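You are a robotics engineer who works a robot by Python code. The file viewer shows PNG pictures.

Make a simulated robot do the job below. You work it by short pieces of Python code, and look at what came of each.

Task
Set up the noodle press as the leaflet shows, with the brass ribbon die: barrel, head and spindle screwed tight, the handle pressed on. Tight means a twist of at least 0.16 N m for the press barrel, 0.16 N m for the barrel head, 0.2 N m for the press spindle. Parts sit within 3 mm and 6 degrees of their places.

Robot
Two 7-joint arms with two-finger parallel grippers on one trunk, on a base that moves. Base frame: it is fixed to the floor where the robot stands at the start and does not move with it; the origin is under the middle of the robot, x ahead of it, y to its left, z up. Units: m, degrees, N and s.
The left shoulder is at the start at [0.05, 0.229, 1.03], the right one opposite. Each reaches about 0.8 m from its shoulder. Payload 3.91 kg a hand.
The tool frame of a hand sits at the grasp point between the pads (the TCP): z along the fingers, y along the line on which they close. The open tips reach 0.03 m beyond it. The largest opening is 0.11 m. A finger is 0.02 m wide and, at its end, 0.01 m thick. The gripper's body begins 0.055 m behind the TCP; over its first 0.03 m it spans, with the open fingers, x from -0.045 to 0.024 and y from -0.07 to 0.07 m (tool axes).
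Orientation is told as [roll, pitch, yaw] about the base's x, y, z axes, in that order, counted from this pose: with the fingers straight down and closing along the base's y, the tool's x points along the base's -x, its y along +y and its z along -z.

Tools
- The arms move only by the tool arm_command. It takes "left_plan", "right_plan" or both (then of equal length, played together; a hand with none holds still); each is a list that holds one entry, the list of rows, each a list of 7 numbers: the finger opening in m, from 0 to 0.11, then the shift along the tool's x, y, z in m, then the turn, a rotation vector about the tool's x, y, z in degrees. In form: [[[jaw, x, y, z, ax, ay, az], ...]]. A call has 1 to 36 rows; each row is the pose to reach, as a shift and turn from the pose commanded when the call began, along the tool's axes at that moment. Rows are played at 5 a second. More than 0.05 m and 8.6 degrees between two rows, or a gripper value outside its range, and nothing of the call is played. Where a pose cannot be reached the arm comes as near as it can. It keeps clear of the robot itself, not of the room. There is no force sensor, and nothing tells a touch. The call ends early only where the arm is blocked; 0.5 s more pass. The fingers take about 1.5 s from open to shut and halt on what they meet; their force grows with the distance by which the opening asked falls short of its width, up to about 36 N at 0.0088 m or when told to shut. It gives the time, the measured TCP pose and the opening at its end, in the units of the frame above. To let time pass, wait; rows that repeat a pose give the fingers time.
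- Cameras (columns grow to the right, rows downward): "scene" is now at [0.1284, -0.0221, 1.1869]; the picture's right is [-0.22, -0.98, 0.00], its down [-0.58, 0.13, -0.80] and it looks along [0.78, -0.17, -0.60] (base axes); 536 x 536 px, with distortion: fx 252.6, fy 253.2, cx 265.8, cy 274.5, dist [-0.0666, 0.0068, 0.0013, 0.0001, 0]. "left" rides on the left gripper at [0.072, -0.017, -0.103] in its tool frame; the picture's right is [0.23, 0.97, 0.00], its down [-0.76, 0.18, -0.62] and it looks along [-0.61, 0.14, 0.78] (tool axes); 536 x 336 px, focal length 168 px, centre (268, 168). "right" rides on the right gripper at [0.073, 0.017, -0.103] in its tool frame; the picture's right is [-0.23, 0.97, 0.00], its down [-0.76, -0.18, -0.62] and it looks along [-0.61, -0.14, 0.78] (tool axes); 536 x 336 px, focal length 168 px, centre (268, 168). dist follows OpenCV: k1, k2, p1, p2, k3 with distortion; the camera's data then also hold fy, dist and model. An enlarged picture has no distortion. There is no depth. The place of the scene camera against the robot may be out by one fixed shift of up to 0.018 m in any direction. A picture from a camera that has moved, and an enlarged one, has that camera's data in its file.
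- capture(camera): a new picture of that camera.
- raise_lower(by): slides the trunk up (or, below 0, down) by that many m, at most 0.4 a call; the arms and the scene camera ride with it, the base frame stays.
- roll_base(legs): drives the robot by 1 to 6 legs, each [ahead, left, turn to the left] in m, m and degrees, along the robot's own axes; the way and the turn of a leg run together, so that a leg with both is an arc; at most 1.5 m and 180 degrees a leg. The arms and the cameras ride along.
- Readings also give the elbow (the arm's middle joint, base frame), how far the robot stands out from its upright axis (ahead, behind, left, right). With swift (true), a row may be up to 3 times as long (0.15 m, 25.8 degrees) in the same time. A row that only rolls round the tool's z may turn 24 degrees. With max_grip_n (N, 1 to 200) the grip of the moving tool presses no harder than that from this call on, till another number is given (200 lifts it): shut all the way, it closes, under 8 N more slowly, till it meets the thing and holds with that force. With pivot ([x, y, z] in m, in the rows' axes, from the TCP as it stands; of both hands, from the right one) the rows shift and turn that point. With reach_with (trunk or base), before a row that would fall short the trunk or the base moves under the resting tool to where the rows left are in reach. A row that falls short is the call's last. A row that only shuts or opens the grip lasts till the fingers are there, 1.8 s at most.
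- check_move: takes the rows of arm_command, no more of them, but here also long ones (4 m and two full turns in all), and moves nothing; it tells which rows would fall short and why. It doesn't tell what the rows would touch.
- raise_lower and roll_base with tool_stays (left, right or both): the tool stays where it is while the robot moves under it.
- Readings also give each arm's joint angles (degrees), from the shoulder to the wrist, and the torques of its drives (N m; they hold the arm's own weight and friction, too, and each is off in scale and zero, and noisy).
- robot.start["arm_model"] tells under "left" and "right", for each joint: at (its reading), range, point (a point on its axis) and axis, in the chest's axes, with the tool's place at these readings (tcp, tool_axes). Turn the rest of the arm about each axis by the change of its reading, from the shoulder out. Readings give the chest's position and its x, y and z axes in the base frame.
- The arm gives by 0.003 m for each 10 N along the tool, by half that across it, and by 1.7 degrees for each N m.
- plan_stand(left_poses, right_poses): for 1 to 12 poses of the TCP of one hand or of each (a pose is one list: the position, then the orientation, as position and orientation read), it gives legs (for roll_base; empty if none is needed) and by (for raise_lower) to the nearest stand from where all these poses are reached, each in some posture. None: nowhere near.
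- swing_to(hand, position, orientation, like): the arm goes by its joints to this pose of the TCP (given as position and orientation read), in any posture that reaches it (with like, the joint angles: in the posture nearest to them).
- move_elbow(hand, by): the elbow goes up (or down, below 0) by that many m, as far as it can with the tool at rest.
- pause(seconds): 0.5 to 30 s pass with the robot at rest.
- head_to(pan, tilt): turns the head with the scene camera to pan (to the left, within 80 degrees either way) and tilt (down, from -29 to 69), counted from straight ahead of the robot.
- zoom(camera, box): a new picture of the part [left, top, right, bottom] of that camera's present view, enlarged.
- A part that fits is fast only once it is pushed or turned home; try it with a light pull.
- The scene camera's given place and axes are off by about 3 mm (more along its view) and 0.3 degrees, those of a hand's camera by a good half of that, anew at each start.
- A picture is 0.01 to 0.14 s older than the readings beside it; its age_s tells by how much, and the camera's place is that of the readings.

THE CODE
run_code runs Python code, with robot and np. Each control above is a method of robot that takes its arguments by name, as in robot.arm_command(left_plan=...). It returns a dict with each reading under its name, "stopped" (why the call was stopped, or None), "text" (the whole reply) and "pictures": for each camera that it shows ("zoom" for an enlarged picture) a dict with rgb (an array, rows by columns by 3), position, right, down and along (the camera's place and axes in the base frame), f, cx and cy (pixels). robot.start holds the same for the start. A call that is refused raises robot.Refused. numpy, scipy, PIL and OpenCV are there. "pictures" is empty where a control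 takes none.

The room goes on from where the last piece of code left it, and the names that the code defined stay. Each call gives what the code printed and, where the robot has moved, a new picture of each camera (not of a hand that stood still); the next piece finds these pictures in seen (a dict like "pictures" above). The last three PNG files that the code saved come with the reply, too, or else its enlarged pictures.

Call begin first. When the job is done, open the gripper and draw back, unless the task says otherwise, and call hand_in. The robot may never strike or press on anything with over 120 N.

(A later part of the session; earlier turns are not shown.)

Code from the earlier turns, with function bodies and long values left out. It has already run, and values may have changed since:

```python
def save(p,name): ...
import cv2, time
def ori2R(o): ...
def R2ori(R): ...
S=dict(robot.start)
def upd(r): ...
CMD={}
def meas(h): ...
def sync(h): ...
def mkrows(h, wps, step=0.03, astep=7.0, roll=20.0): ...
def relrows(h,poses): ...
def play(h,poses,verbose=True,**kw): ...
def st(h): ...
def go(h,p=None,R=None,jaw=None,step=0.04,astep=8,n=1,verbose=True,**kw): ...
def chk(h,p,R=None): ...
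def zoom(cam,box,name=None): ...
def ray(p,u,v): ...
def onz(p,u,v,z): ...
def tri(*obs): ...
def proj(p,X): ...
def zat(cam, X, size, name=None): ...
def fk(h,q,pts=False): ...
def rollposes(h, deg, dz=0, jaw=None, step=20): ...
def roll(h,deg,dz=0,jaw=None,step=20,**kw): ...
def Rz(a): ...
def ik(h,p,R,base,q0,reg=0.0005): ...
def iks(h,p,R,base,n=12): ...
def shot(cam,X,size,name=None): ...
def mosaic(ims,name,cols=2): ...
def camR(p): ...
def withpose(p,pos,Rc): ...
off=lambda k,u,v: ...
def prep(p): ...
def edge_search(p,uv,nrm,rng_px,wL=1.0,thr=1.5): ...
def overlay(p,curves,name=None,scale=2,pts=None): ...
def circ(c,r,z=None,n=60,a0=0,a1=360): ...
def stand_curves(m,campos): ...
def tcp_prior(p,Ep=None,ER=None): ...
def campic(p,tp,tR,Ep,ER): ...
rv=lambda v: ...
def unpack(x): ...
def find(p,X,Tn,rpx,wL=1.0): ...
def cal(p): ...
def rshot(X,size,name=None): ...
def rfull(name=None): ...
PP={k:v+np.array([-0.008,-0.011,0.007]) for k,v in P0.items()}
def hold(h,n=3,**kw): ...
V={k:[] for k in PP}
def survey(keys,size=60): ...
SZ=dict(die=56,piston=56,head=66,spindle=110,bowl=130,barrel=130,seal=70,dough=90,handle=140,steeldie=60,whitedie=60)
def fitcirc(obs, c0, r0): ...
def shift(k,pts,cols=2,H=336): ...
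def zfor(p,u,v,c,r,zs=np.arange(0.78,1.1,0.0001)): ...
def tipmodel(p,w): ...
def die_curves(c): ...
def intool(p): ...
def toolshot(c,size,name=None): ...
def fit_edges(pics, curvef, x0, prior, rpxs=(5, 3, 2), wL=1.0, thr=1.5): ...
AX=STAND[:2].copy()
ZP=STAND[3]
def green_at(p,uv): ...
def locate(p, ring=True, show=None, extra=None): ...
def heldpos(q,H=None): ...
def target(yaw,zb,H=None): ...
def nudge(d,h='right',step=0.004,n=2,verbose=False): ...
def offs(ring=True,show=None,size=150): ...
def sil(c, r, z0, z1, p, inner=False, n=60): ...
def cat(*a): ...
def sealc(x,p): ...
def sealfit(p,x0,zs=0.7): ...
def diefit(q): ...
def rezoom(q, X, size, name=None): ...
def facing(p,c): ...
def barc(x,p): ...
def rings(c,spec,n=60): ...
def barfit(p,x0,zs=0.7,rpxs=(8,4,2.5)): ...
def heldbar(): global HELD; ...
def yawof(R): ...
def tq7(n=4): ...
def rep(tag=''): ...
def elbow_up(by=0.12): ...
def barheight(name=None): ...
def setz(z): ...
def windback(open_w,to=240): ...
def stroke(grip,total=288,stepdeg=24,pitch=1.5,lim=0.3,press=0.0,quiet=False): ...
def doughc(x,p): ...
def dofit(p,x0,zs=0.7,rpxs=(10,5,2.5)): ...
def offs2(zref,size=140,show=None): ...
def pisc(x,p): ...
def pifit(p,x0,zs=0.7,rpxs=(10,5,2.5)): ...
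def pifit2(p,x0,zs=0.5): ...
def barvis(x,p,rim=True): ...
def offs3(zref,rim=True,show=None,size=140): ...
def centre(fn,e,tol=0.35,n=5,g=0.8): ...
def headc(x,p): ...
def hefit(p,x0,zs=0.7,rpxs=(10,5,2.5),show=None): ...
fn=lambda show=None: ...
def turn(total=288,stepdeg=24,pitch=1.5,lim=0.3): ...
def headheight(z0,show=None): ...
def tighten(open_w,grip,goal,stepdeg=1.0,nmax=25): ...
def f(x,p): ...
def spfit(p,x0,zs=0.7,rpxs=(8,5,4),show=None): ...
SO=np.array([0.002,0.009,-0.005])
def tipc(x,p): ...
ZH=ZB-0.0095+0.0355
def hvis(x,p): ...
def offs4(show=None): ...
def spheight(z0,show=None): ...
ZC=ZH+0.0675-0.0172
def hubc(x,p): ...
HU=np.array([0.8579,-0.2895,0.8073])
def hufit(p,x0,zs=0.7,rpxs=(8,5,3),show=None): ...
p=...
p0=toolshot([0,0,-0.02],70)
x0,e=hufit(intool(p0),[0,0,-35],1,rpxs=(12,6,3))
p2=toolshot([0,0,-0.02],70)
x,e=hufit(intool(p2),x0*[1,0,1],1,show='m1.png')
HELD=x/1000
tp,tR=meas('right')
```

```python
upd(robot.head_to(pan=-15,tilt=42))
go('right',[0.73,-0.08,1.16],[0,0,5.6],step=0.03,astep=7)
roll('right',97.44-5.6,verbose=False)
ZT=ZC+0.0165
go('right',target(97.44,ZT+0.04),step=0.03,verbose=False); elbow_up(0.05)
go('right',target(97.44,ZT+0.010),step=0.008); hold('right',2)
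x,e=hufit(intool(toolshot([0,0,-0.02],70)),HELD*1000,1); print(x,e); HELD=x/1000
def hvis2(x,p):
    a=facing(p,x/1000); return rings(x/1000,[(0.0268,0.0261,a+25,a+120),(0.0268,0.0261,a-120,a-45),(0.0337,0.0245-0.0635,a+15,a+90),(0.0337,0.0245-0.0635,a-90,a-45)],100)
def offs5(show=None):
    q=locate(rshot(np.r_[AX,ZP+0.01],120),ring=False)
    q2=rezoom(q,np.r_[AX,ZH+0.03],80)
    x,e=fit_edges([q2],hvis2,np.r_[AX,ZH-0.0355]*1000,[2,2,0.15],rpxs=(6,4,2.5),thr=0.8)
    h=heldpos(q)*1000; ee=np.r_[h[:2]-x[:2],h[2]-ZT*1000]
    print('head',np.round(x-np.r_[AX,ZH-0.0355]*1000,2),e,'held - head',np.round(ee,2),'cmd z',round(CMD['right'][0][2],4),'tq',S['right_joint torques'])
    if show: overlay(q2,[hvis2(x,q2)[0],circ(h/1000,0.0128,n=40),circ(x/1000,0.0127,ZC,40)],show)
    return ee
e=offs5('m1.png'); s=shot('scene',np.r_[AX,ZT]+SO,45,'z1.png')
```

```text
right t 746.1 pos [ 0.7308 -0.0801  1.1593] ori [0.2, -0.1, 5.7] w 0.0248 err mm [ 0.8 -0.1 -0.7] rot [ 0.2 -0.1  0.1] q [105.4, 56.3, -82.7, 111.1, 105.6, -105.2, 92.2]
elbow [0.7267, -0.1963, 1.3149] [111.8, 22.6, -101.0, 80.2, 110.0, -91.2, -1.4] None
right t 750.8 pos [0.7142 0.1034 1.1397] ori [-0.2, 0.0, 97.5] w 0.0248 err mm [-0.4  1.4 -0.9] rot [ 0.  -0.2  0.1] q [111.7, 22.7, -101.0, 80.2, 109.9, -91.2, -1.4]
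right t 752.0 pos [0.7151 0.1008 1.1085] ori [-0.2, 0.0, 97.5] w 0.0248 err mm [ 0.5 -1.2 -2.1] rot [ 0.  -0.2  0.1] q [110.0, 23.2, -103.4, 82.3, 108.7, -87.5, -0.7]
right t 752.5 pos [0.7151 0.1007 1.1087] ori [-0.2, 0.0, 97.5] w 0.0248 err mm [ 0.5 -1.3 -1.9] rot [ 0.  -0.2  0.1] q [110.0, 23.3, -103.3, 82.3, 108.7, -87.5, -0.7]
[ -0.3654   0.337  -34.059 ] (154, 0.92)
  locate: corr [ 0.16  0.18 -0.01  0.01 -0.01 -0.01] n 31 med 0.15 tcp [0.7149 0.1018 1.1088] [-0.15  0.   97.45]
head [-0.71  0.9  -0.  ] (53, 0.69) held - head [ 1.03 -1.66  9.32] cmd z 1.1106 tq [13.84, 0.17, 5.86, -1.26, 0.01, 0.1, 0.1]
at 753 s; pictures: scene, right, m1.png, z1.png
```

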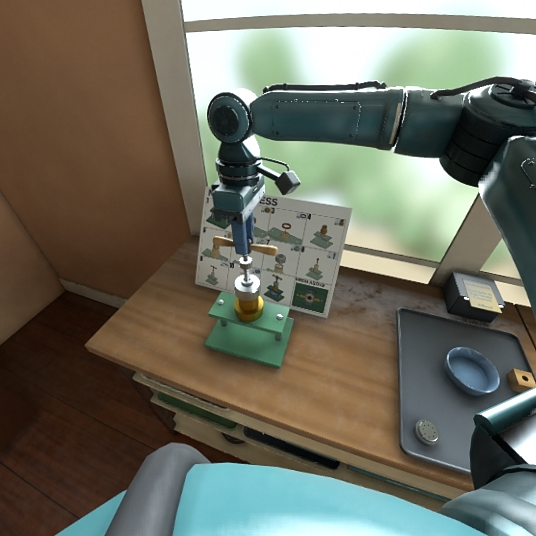

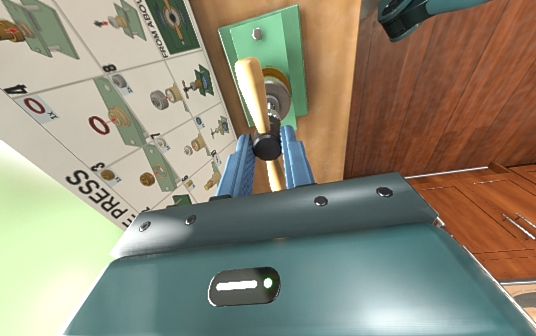

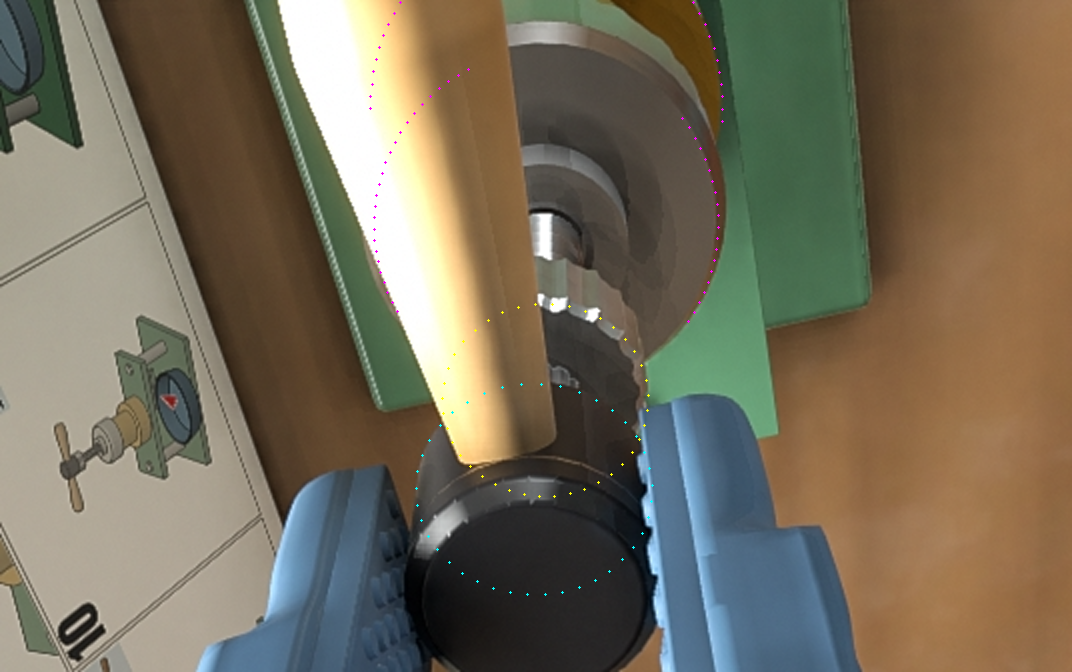

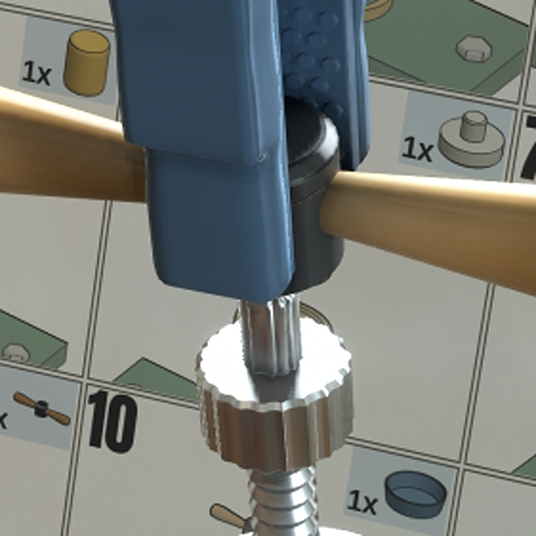

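```python
def Rfrom(zdir,xdir):
    z=np.array(zdir,float);z/=np.linalg.norm(z);x=np.array(xdir,float);x-=z*(x@z);x/=np.linalg.norm(x);return np.stack([x,np.cross(z,x),z],1)
sync('left')
hd=np.radians(-50); RL=Rfrom([np.cos(hd),np.sin(hd),-0.15],[0,0,1]); PL=np.array([0.585,0.25,0.985])
print(R2ori(RL),S['left_joint angles'])
chk('left',PL,RL)
chk('left',[0.45,0.38,1.1],RL);
base=(0.266,-0.155,40.3,S['chest position'][2])
q,e_,a_=ik('left',PL,RL,base,np.array([60,40,-90,80,0,0,0.]),reg=0.0001); print(np.round(q),e_,a_)
```

```text
[ -0.      81.4692 130.    ] [156.5, 57.9, -119.1, 96.4, -53.3, 115.3, 93.1]
every row is in reach
every row is in reach
[ 55.  44. -71.  78. -26.  57. -98.] 2.4392915423154204e-09 6.324569259330093e-06
at 753 s; pictures: scene
```

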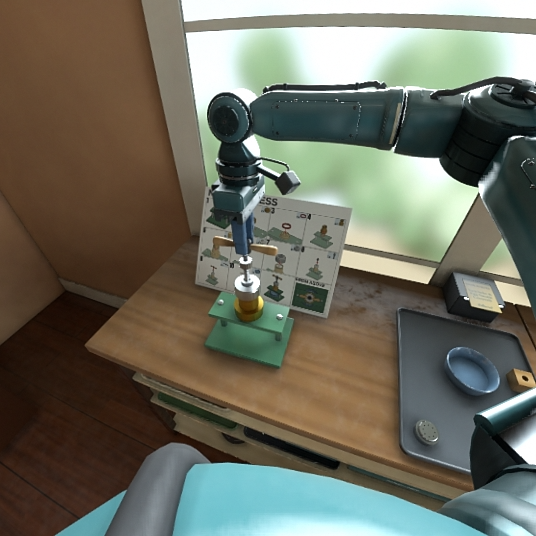

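```python
nudge([0,0,15])
roll('left',-110,verbose=False)
r=go('left',[0.43,0.38,1.12],RL,step=0.03,astep=7); print(r['text'])
```

```text
left t 758.8 pos [0.4294 0.3816 1.12  ] ori [1.1, 81.5, 131.1] w 0.1098 err mm [-0.6  1.6  0. ] rot [-0.1  0.1  0. ] q [102.6, 67.4, -119.7, 77.2, 2.8, 80.9, -105.2]
t: 758.8
left_position: [0.4294, 0.3816, 1.12]
left_orientation: [1.1, 81.5, 131.1]
left_width: 0.1098
left_joint angles: [102.6, 67.4, -119.7, 77.2, 2.8, 80.9, -105.2]
left_joint torques: [11.61, -1.54, 6.82, -1.06, 1.0, 0.25, -0.13]
left_elbow: [0.079, 0.3531, 1.2292]
right_position: [0.7152, 0.1018, 1.1247]
right_orientation: [-0.2, 0.0, 97.5]
right_width: 0.0248
right_joint angles: [111.0, 23.1, -102.4, 81.5, 109.5, -89.2, -1.1]
right_joint torques: [13.56, 0.07, 6.09, -1.37, 0.04, 0.08, 0.07]
right_elbow: [0.7313, -0.198, 1.3133]
left joints allow a turn about the tool's z of: [70.0, -280.0]
trunk travel left (down, up): [-0.431, 0.072]
robot x, y, heading: [0.2659, -0.1559, 40.3]
stands out: [0.568, 0.295, 0.571, 0.4]
chest position: [0.2671, -0.155, 1.2099]
chest axes: [[0.7631, 0.6463, 0.0], [-0.6463, 0.7631, 0.0], [0.0, 0.0001, 1.0]]
head pan, tilt: [-15.0, 41.9]
at 759 s; pictures: scene, right, left
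```

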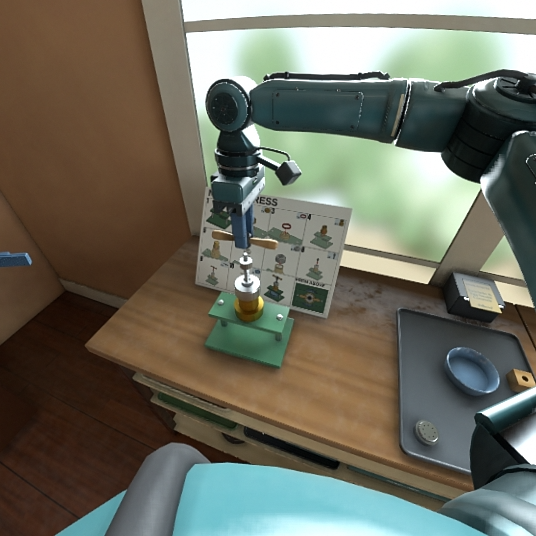

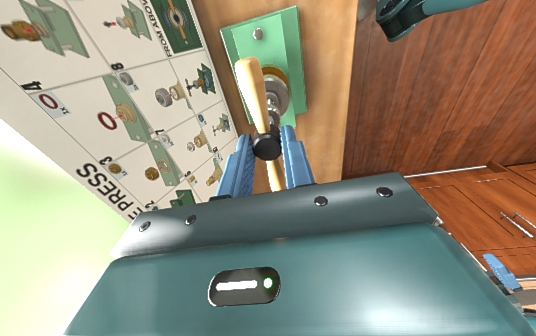

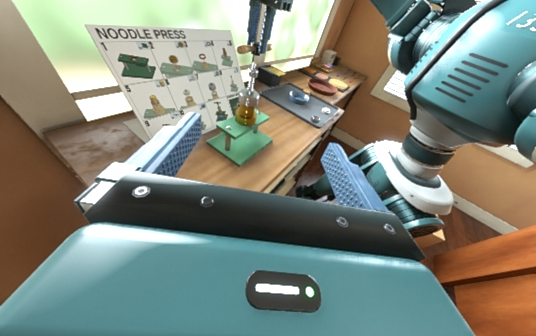

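```python
hd=np.radians(-52); RL=Rfrom([np.cos(hd),np.sin(hd),0.18],[0,0,1]); PL=np.array([0.615,0.22,1.012])
go('left',[0.55,0.30,1.03],RL,step=0.03,astep=7,verbose=False); go('left',PL,RL,step=0.02); hold('left',2)
go('right',target(97.44,ZT+0.005),step=0.006); hold('right',2)
def side(name='m1.png'):
    l=shot('left',np.r_[AX,ZT],56); s=shot('scene',np.r_[AX,ZT]+SO,45)
    mosaic([cv2.resize(l['rgb'][:,100:436],None,fx=2.4,fy=2.4,interpolation=cv2.INTER_CUBIC),cv2.resize(s['rgb'],None,fx=1.5,fy=1.5,interpolation=cv2.INTER_CUBIC)],name); return l,s
l,s=side(); e=offs5()
```

```text
left t 762.2 pos [0.6149 0.221  1.0122] ori [179.5, 80.1, -52.3] w 0.1098 err mm [-0.1  1.   0.2] rot [0.2 0.3 0.2] q [74.3, 35.3, -109.3, 70.7, 25.9, 65.6, -130.6]
left t 762.6 pos [0.6148 0.2211 1.0122] ori [179.5, 80.1, -52.3] w 0.1098 err mm [-0.2  1.1  0.2] rot [0.2 0.3 0.2] q [74.3, 35.4, -109.3, 70.8, 25.9, 65.6, -130.6]
right t 763.9 pos [0.712  0.1028 1.1029] ori [-0.1, 0.0, 97.4] w 0.0248 err mm [-2.7  0.2 -1.6] rot [ 0.  -0.1 -0. ] q [108.9, 23.3, -103.1, 82.8, 107.7, -87.1, -0.1]
right t 764.4 pos [0.712  0.1028 1.1028] ori [-0.1, 0.0, 97.5] w 0.0248 err mm [-2.7  0.2 -1.7] rot [ 0.  -0.1  0.1] q [108.9, 23.3, -103.1, 82.8, 107.7, -87.1, -0.2]
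  locate: corr [ 0.62  0.08 -0.5   0.01 -0.02 -0.  ] n 34 med 0.26 tcp [0.7137 0.1029 1.1031] [-0.14  0.02 97.45]
head [-0.49  0.4   0.03] (44, 0.27) held - head [-0.43 -0.05  3.66] cmd z 1.1045 tq [13.68, 0.31, 5.89, -1.16, 0.04, 0.13, 0.09]
at 764 s; pictures: scene, right, left, m1.png
```

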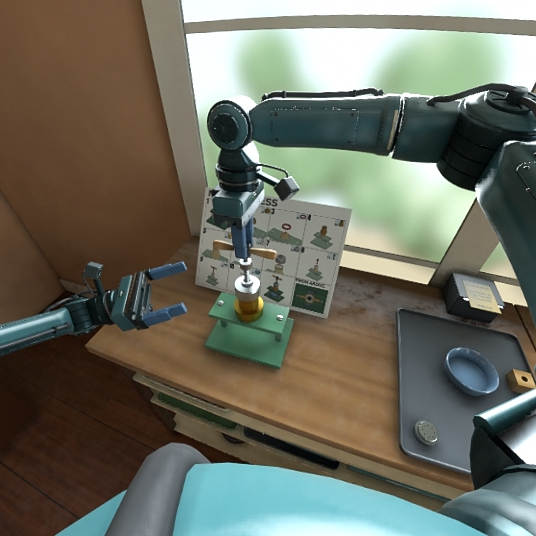

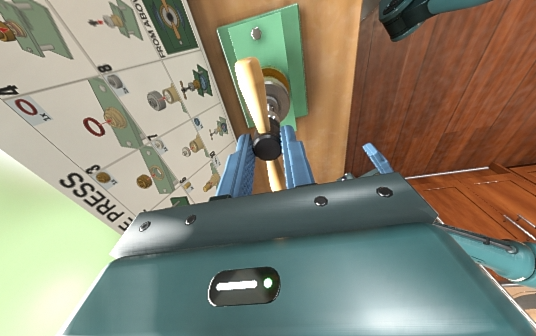

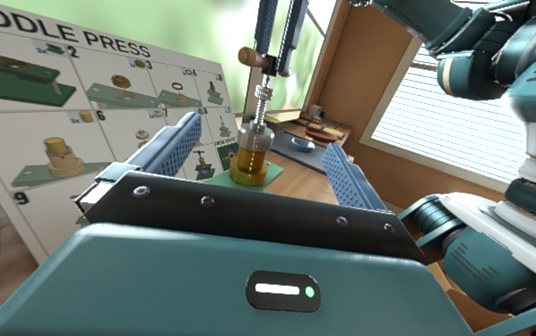

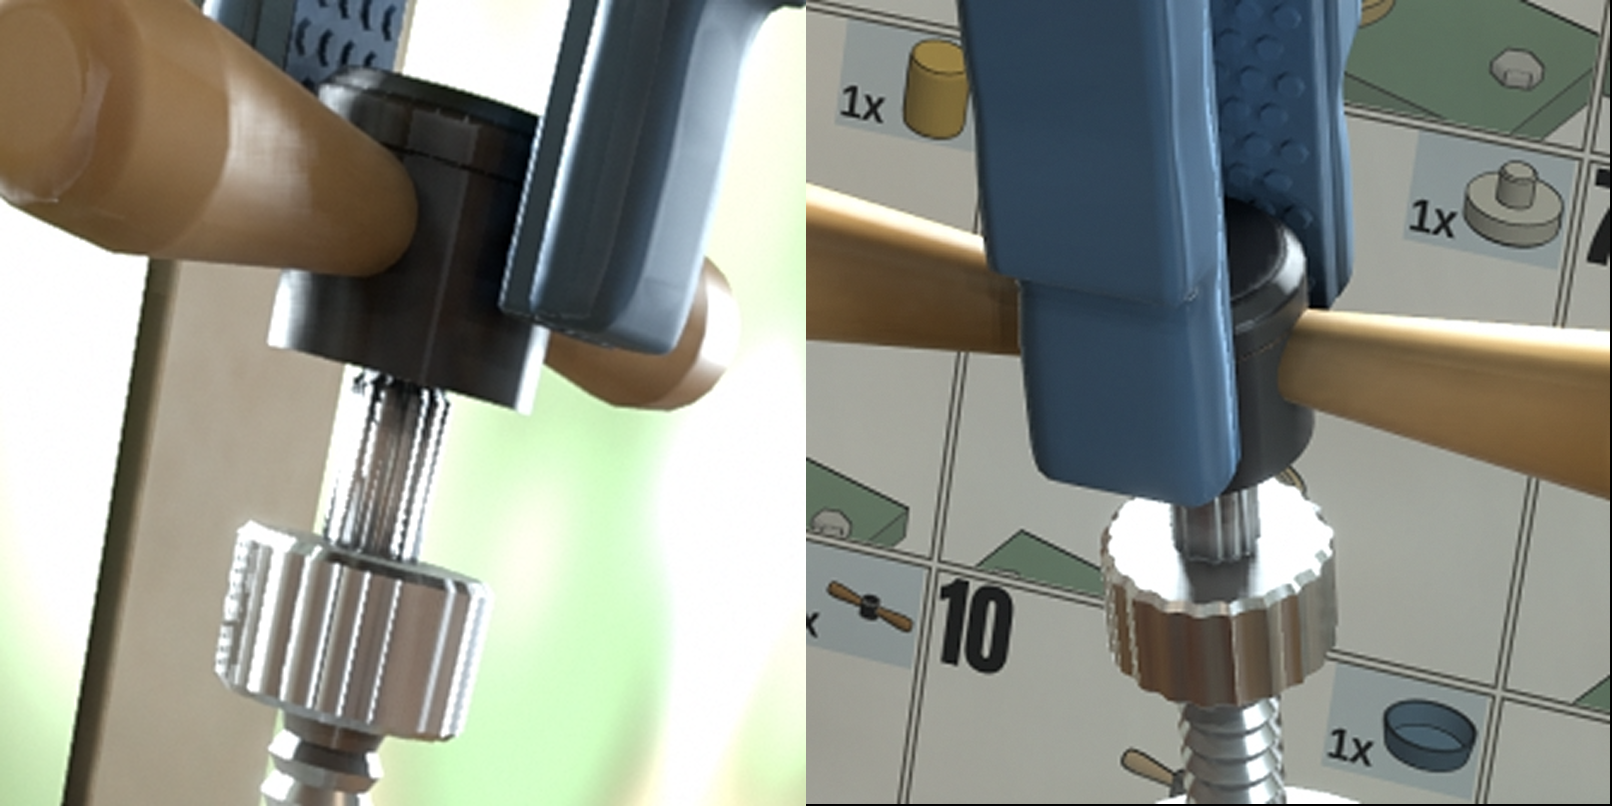

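```python
def lpt(l,u,v):
    o,d=ray(l,(u+.5)/2.4-.5+100,(v+.5)/2.4-.5); n=np.r_[AX-o[:2],0]; n/=np.linalg.norm(n)
    X=o+d*((np.r_[AX,0]-o)@n)/(d@n); side=np.cross(n,[0,0,1]); return np.round([(X-np.r_[AX,0])@side*1000,X[2]*1000],1)
print(l['position'])
for k,uv in dict(hubBL=(267,345),hubBR=(530,415),hubTL=(318,85),colTL=(238,522),colTR=(493,590),colBL=(215,680),colBR=(465,740),tipL=(345,400),tipR=(447,420),finger=(590,335)).items(): print(k,lpt(l,*uv))
```

```text
[0.5569 0.321  1.0653]
hubBL [ -14.  1067.4]
hubBR [  12.3 1067.3]
hubTL [ -13.6 1089. ]
colTL [ -13.8 1051.6]
colTR [  12.5 1051.4]
colBL [ -13.2 1036.8]
colBR [  13.1 1037. ]
tipL [  -5.7 1064.5]
tipR [   4.5 1065.1]
finger [  16.2 1075.2]
at 764 s; pictures: none, as the robot has not moved
```

```python
nudge([0,0,1.5]); nudge([0.6,-1.1,0]); rep()
def side2(name='m1.png'):
    l=shot('left',np.r_[AX,ZT],56); s=shot('scene',np.r_[AX,ZT]+SO,45)
    L=cv2.resize(l['rgb'][:,100:436],None,fx=2.4,fy=2.4,interpolation=cv2.INTER_CUBIC); Sx=cv2.resize(s['rgb'],None,fx=1.5,fy=1.5,interpolation=cv2.INTER_CUBIC)
    mosaic([L,Sx],name); return l,s
l,s=side2()
def spt(s,u,v):
    o,d=ray(s,(u-806+.5)/1.5-.5,(v+.5)/1.5-.5); A=np.r_[AX+SO[:2],0]; n=np.r_[A[:2]-o[:2],0]; n/=np.linalg.norm(n)
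    X=o+d*((A-o)@n)/(d@n); side=np.cross(n,[0,0,1]); return np.round([(X-A)@side*1000,X[2]*1000],1)
```

```text
yaw 97.4 lag 0.06 err [ 0.7  0.2 -1.4] z 1.1046 tq [13.88, -0.01, 6.19, -1.18, 0.01, 0.12, 0.1] w 0.0248
at 767 s; pictures: scene, m1.png
```

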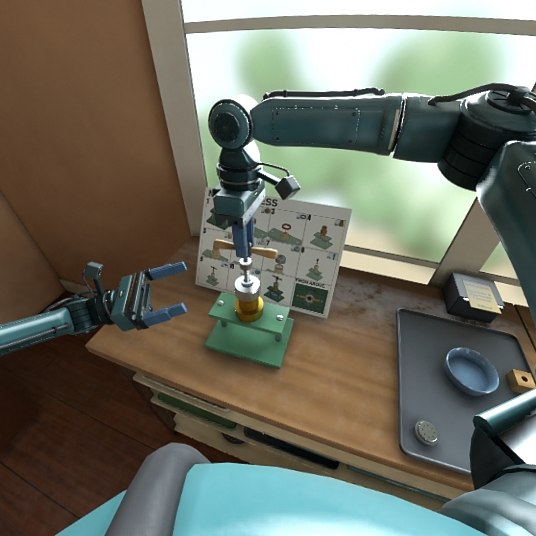

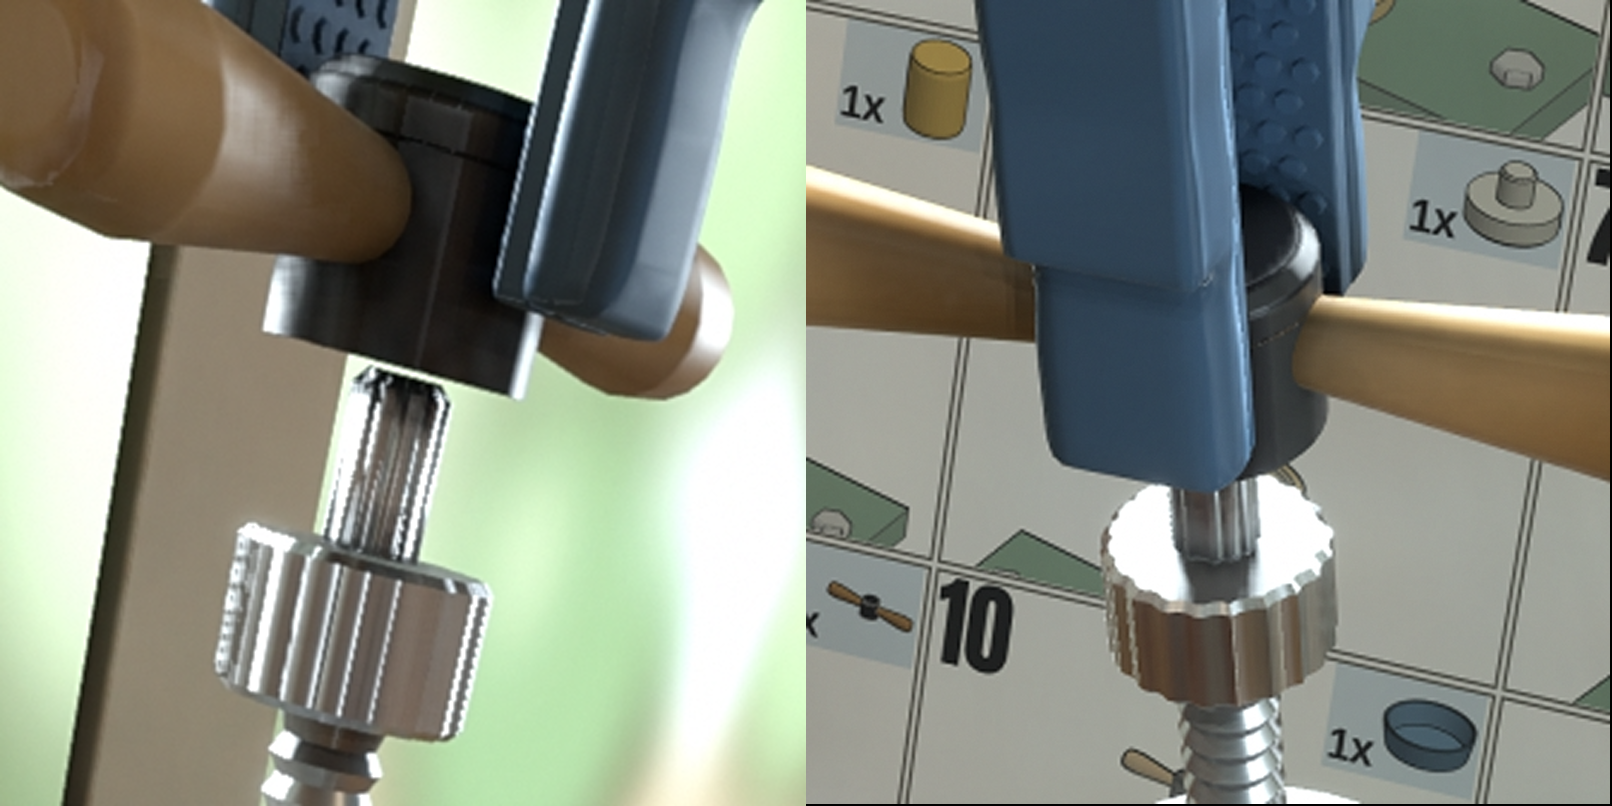

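```python
for k,uv in dict(hubBL=(263,331),hubBR=(525,400),tipL=(349,385),tipR=(451,403),colTL=(237,530),colTR=(493,595)).items(): print(k,lpt(l,*uv))
for k,uv in dict(hubR=(1328,405),colR=(1337,565),colL=(1100,560),tipL=(1171,510),tipR=(1259,510)).items(): print(k,spt(s,*uv))
```

```text
hubBL [ -14.6 1068.4]
hubBR [  11.5 1068.5]
tipL [  -5.6 1065.8]
tipR [   4.5 1066.6]
colTL [ -13.7 1050.9]
colTR [  12.6 1050.9]
hubR [  12.9 1059.1]
colR [  13.1 1036.3]
colL [ -13.6 1039.2]
tipL [  -5.2 1045.8]
tipR [   4.7 1045. ]
at 767 s; pictures: none, as the robot has not moved
```

```python
nudge([-0.6,-0.4,-1.5]); rep()
for i in range(4):
    nudge([0,0,-2],step=0.002); rep()
l,s=side2()
```

```text
yaw 97.4 lag 0.06 err [-0.2  0.8 -1.3] z 1.1032 tq [13.73, 0.42, 6.12, -0.76, 0.05, 0.15, 0.1] w 0.0248
 yaw 97.4 lag 0.06 err [ 0.5  0.9 -0.7] z 1.1018 tq [13.79, 0.02, 5.98, -1.27, -0.01, 0.08, 0.09] w 0.0248
 yaw 97.4 lag 0.06 err [ 0.1 -0.2 -1. ] z 1.0995 tq [13.74, 0.11, 6.08, -1.14, 0.0, 0.12, 0.11] w 0.0248
 yaw 97.4 lag 0.06 err [ 0.3  0.6 -1.1] z 1.0974 tq [13.52, 1.25, 5.25, -1.65, -0.51, -0.1, 0.09] w 0.0248
 yaw 97.4 lag 0.06 err [-0.2  0.1 -1. ] z 1.0955 tq [13.33, 1.3, 5.69, -1.18, -0.23, -0.39, 0.14] w 0.0248
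at 772 s; pictures: scene, right, m1.png
```

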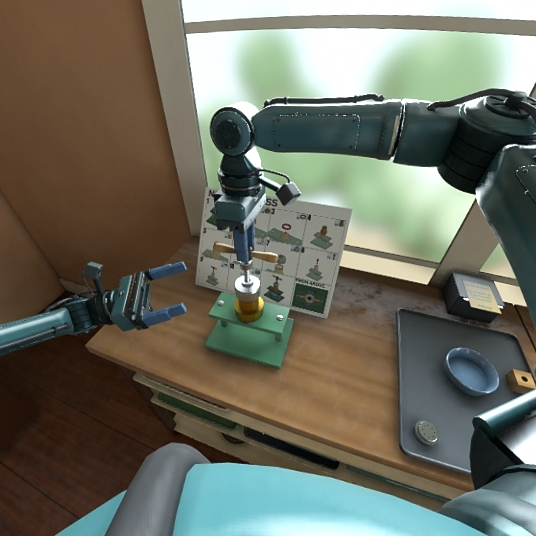

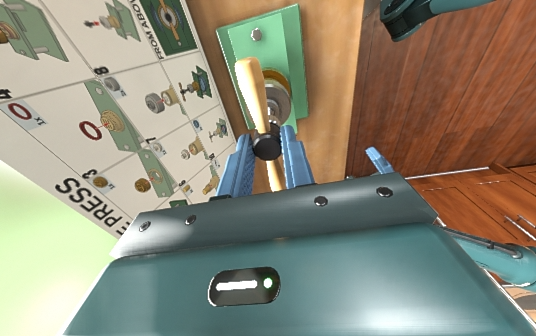

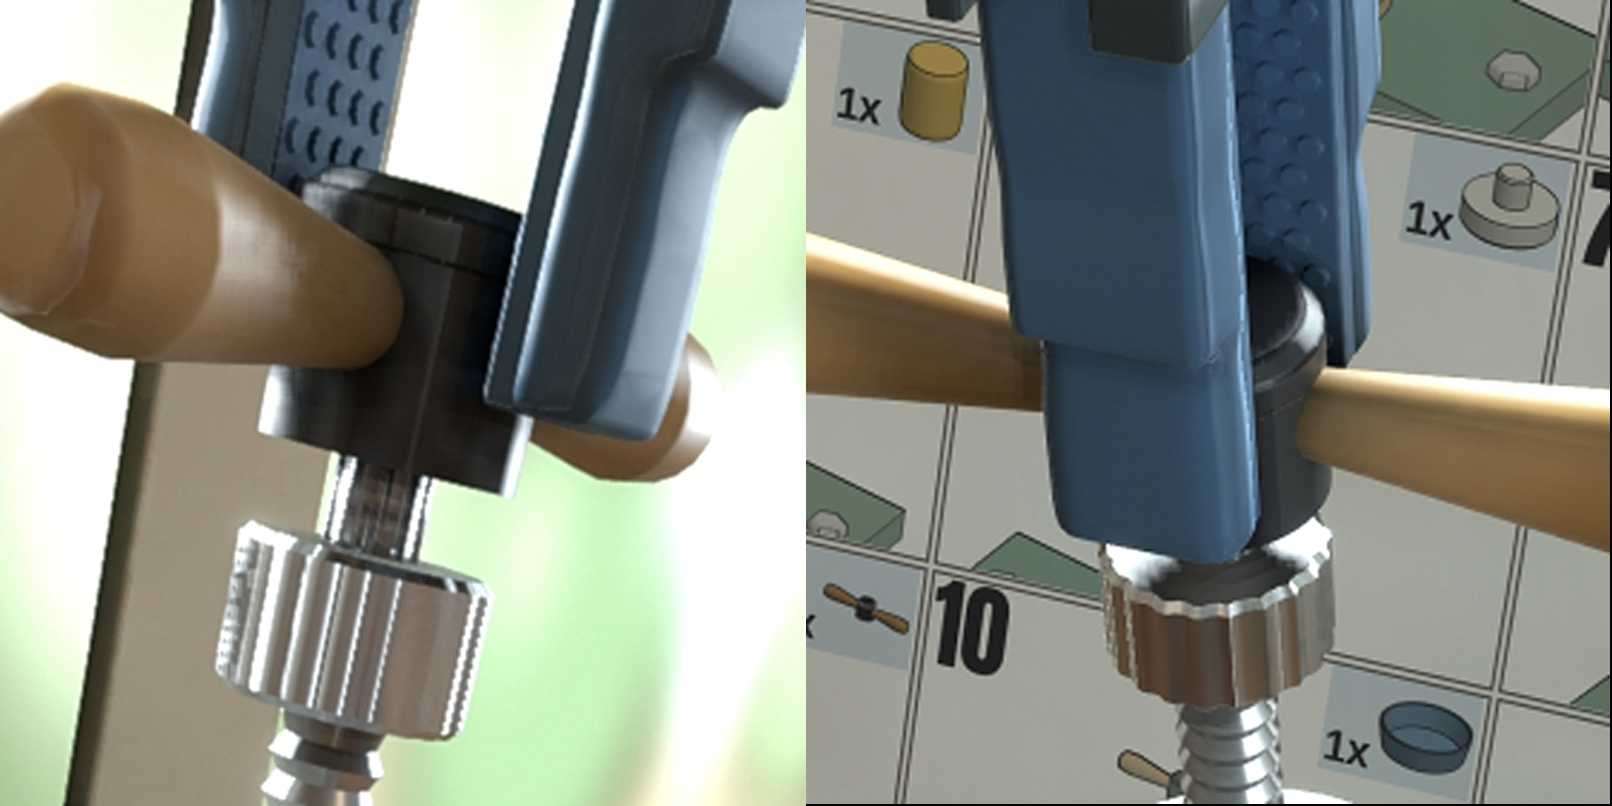

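```python
for i in range(9):
    nudge([0,0,-2],step=0.002); rep()
    if S['right_position'][2]-CMD['right'][0][2]>0.0045: break
l,s=side2()
```

```text
yaw 97.4 lag 0.06 err [-0.7 -0.5 -0.4] z 1.0941 tq [13.13, 1.12, 5.13, -1.32, -0.19, -0.46, 0.07] w 0.0248
 yaw 97.4 lag 0.06 err [-0.6  0.2 -1.2] z 1.0913 tq [13.25, 1.21, 4.98, -1.21, -0.51, -0.42, 0.07] w 0.0248
 yaw 97.4 lag 0.06 err [-1.2  0.3  0. ] z 1.0905 tq [13.09, 1.13, 5.07, -0.77, -0.23, -0.42, 0.05] w 0.0248
 yaw 97.4 lag 0.06 err [-0.2  1.4 -0.9] z 1.0876 tq [13.3, 0.9, 4.67, -1.77, -0.5, -0.42, 0.09] w 0.0248
 yaw 97.4 lag 0.06 err [-0.5  1.5  1.2] z 1.0877 tq [11.67, 0.95, 3.81, -0.72, -0.28, -0.49, 0.1] w 0.0248
 yaw 97.4 lag 0.06 err [-0.6  1.5  3.1] z 1.0876 tq [9.6, 0.58, 2.59, -0.24, -0.12, -0.23, 0.12] w 0.0248
 yaw 97.4 lag 0.06 err [-0.5  1.6  5.1] z 1.0876 tq [8.34, 0.56, 1.76, -0.29, -0.44, -0.09, 0.08] w 0.0248
at 779 s; pictures: scene, right, m1.png
```

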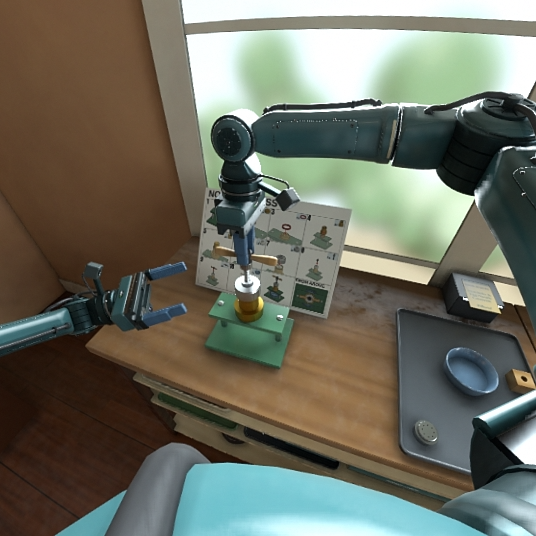

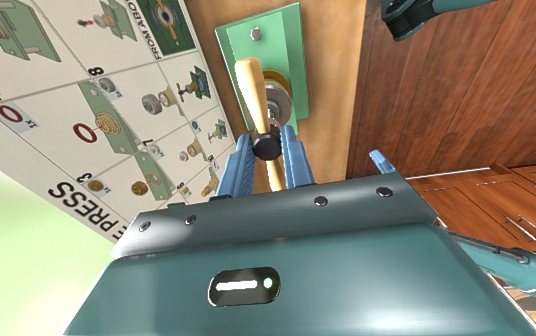

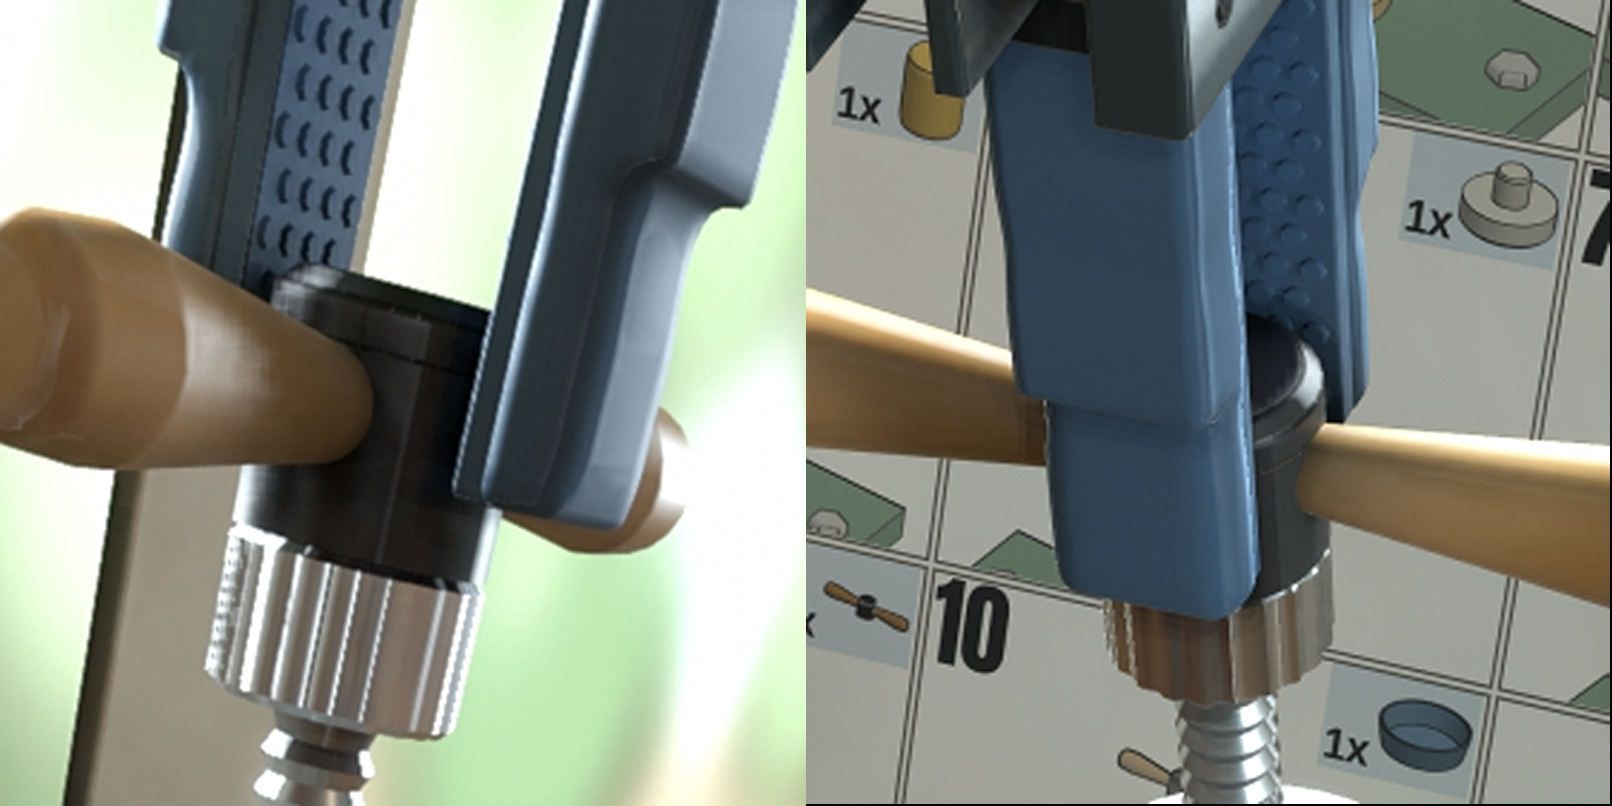

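```python
setz(1.0885); hold('right',2,verbose=False); rep('rest')
setz(1.0905); hold('right',2,verbose=False); rep('pull')
l1=shot('left',np.r_[AX,ZT],56)
setz(1.0815); hold('right',3,verbose=False); rep('press')
l2=shot('left',np.r_[AX,ZT],56)
setz(1.0880); hold('right',2,verbose=False); rep('rest')
mosaic([cv2.resize(l['rgb'][:,100:436],None,fx=2,fy=2,interpolation=cv2.INTER_CUBIC) for l in(l1,l2)],'m1.png')
```

```text
rest yaw 97.4 lag 0.06 err [-0.6  1.7 -0.8] z 1.0877 tq [12.56, 1.32, 4.35, -1.32, -0.54, -0.44, 0.06] w 0.0248
pull yaw 97.4 lag 0.06 err [-0.6  1.7 -2.8] z 1.0877 tq [14.1, 1.26, 5.37, -2.06, -0.53, -0.46, 0.06] w 0.0248
press yaw 97.4 lag 0.16 err [-0.7  0.6  6.7] z 1.0882 tq [7.89, 0.21, 1.78, 0.03, -0.14, -0.23, 0.11] w 0.0248
rest yaw 97.4 lag 0.16 err [-0.6  0.6  0.2] z 1.0882 tq [11.67, 1.07, 4.26, -0.91, -0.17, -0.52, 0.07] w 0.0248
at 784 s; pictures: scene, m1.png
```

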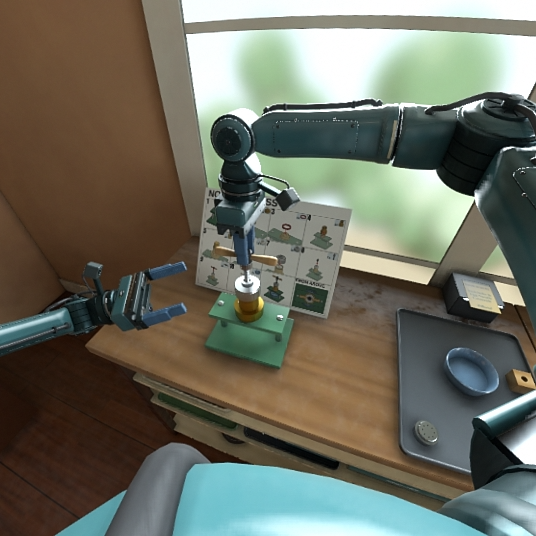

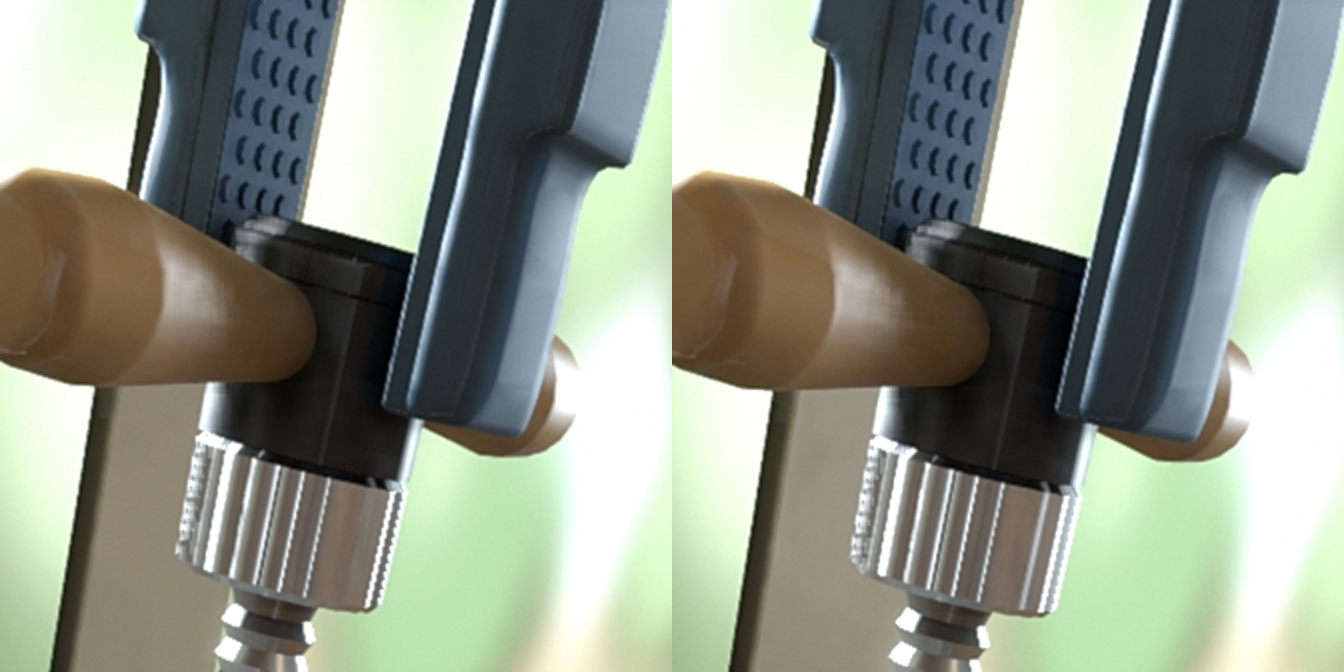

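```python
setz(1.0928); hold('right',3,verbose=False); rep('pull')
l1=shot('left',np.r_[AX,ZT],56)
setz(1.082); hold('right',3,verbose=False); rep('press')
setz(1.0885); hold('right',2,verbose=False); rep('rest')
go('right',jaw=0.05,n=2,verbose=False); go('right',CMD['right'][0]+[0,0,0.06],step=0.012); hold('right',2)
l2=shot('left',np.r_[AX,ZT],56)
mosaic([cv2.resize(l['rgb'][:,100:436],None,fx=2,fy=2,interpolation=cv2.INTER_CUBIC) for l in(l1,l2)],'m1.png')
```

```text
pull yaw 97.4 lag 0.06 err [-0.5  0.7 -4.6] z 1.0882 tq [16.45, 2.05, 6.86, -2.62, -0.62, -0.65, 0.07] w 0.0248
press yaw 97.4 lag 0.06 err [-0.7  0.6  6.1] z 1.0881 tq [7.82, 0.41, 1.63, -0.06, -0.08, -0.21, 0.13] w 0.0248
rest yaw 97.4 lag 0.06 err [-0.6  0.6 -0.3] z 1.0882 tq [12.37, 0.89, 4.39, -0.81, -0.2, -0.48, 0.13] w 0.0248
right t 789.9 pos [0.7148 0.1012 1.1466] ori [0.2, -0.1, 97.5] w 0.0501 err mm [ 0.1  0.1 -1.9] rot [0.1 0.2 0.1] q [112.7, 22.8, -101.0, 79.7, 111.1, -91.9, -2.1]
right t 790.4 pos [0.7149 0.1013 1.1464] ori [0.2, -0.1, 97.5] w 0.0501 err mm [ 0.2  0.2 -2.1] rot [0.1 0.2 0.1] q [112.7, 22.8, -101.1, 79.7, 111.1, -91.9, -2.0]
at 790 s; pictures: scene, right, m1.png
```

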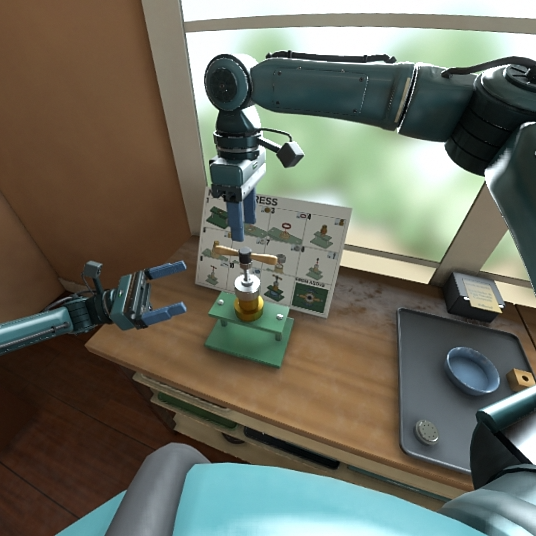

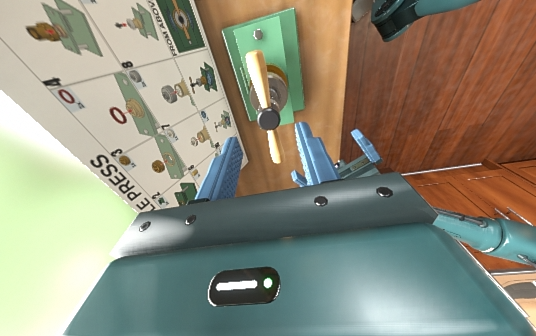

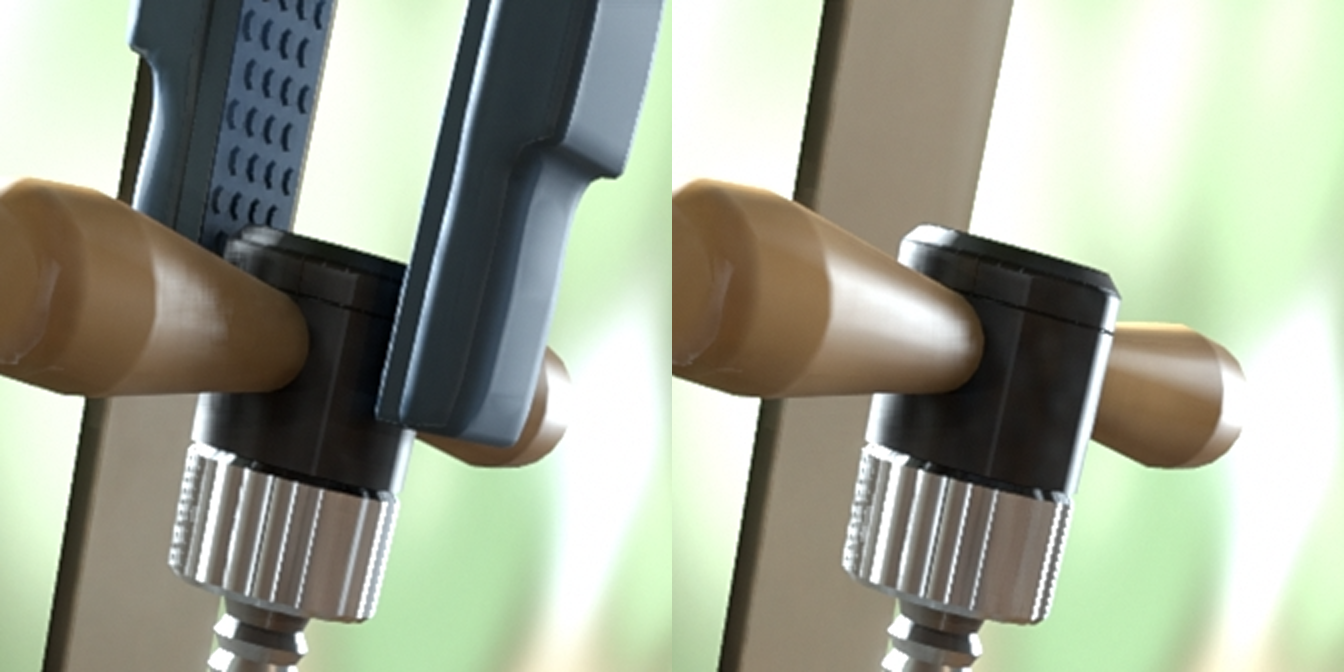

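```python
go('right',CMD['right'][0]+[0,0,0.01],jaw=0.11,verbose=False)
go('right',[0.74,-0.1,1.14],[0,0,70],step=0.035,verbose=False)
go('right',[0.80,-0.36,1.02],[0,0,20],step=0.035,verbose=False)
PP['bowl']=np.array([0.823,-0.421,0.832]); V['bowl']=[]; SZ['bowl']=120
r=go('right',[0.823,-0.421,0.95],[0,0,10],step=0.03); hold('right',2); survey(['bowl'],SZ)
for a in(90,70):
    roll('right',a,verbose=False); hold('right',2); survey(['bowl'],SZ)
mosaic(V['bowl'],'m1.png')
```

```text
right t 796.8 pos [ 0.824  -0.4203  0.9476] ori [0.1, 0.0, 10.3] w 0.1093 err mm [ 1.   0.7 -2.4] rot [0.1 0.  0.3] q [116.6, 114.1, -120.1, 106.3, 78.4, -87.6, 25.3]
right t 797.3 pos [ 0.8239 -0.4203  0.9477] ori [0.1, 0.0, 10.3] w 0.1093 err mm [ 0.9  0.7 -2.3] rot [0.1 0.  0.3] q [116.6, 114.1, -120.1, 106.4, 78.4, -87.6, 25.4]
right t 799.2 pos [ 0.8229 -0.4211  0.948 ] ori [0.3, -0.1, 99.9] w 0.1093 err mm [-0.1 -0.1 -2. ] rot [ 0.   0.3 -0.1] q [113.0, 113.0, -118.5, 106.0, 79.8, -85.8, -64.1]
right t 800.9 pos [ 0.8238 -0.42    0.9492] ori [0.1, 0.1, 170.0] w 0.1093 err mm [ 0.8  1.  -0.8] rot [-0.1 -0.1 -0. ] q [108.2, 112.4, -114.6, 106.3, 81.3, -84.6, -133.8]
at 801 s; pictures: scene, right, m1.png
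```

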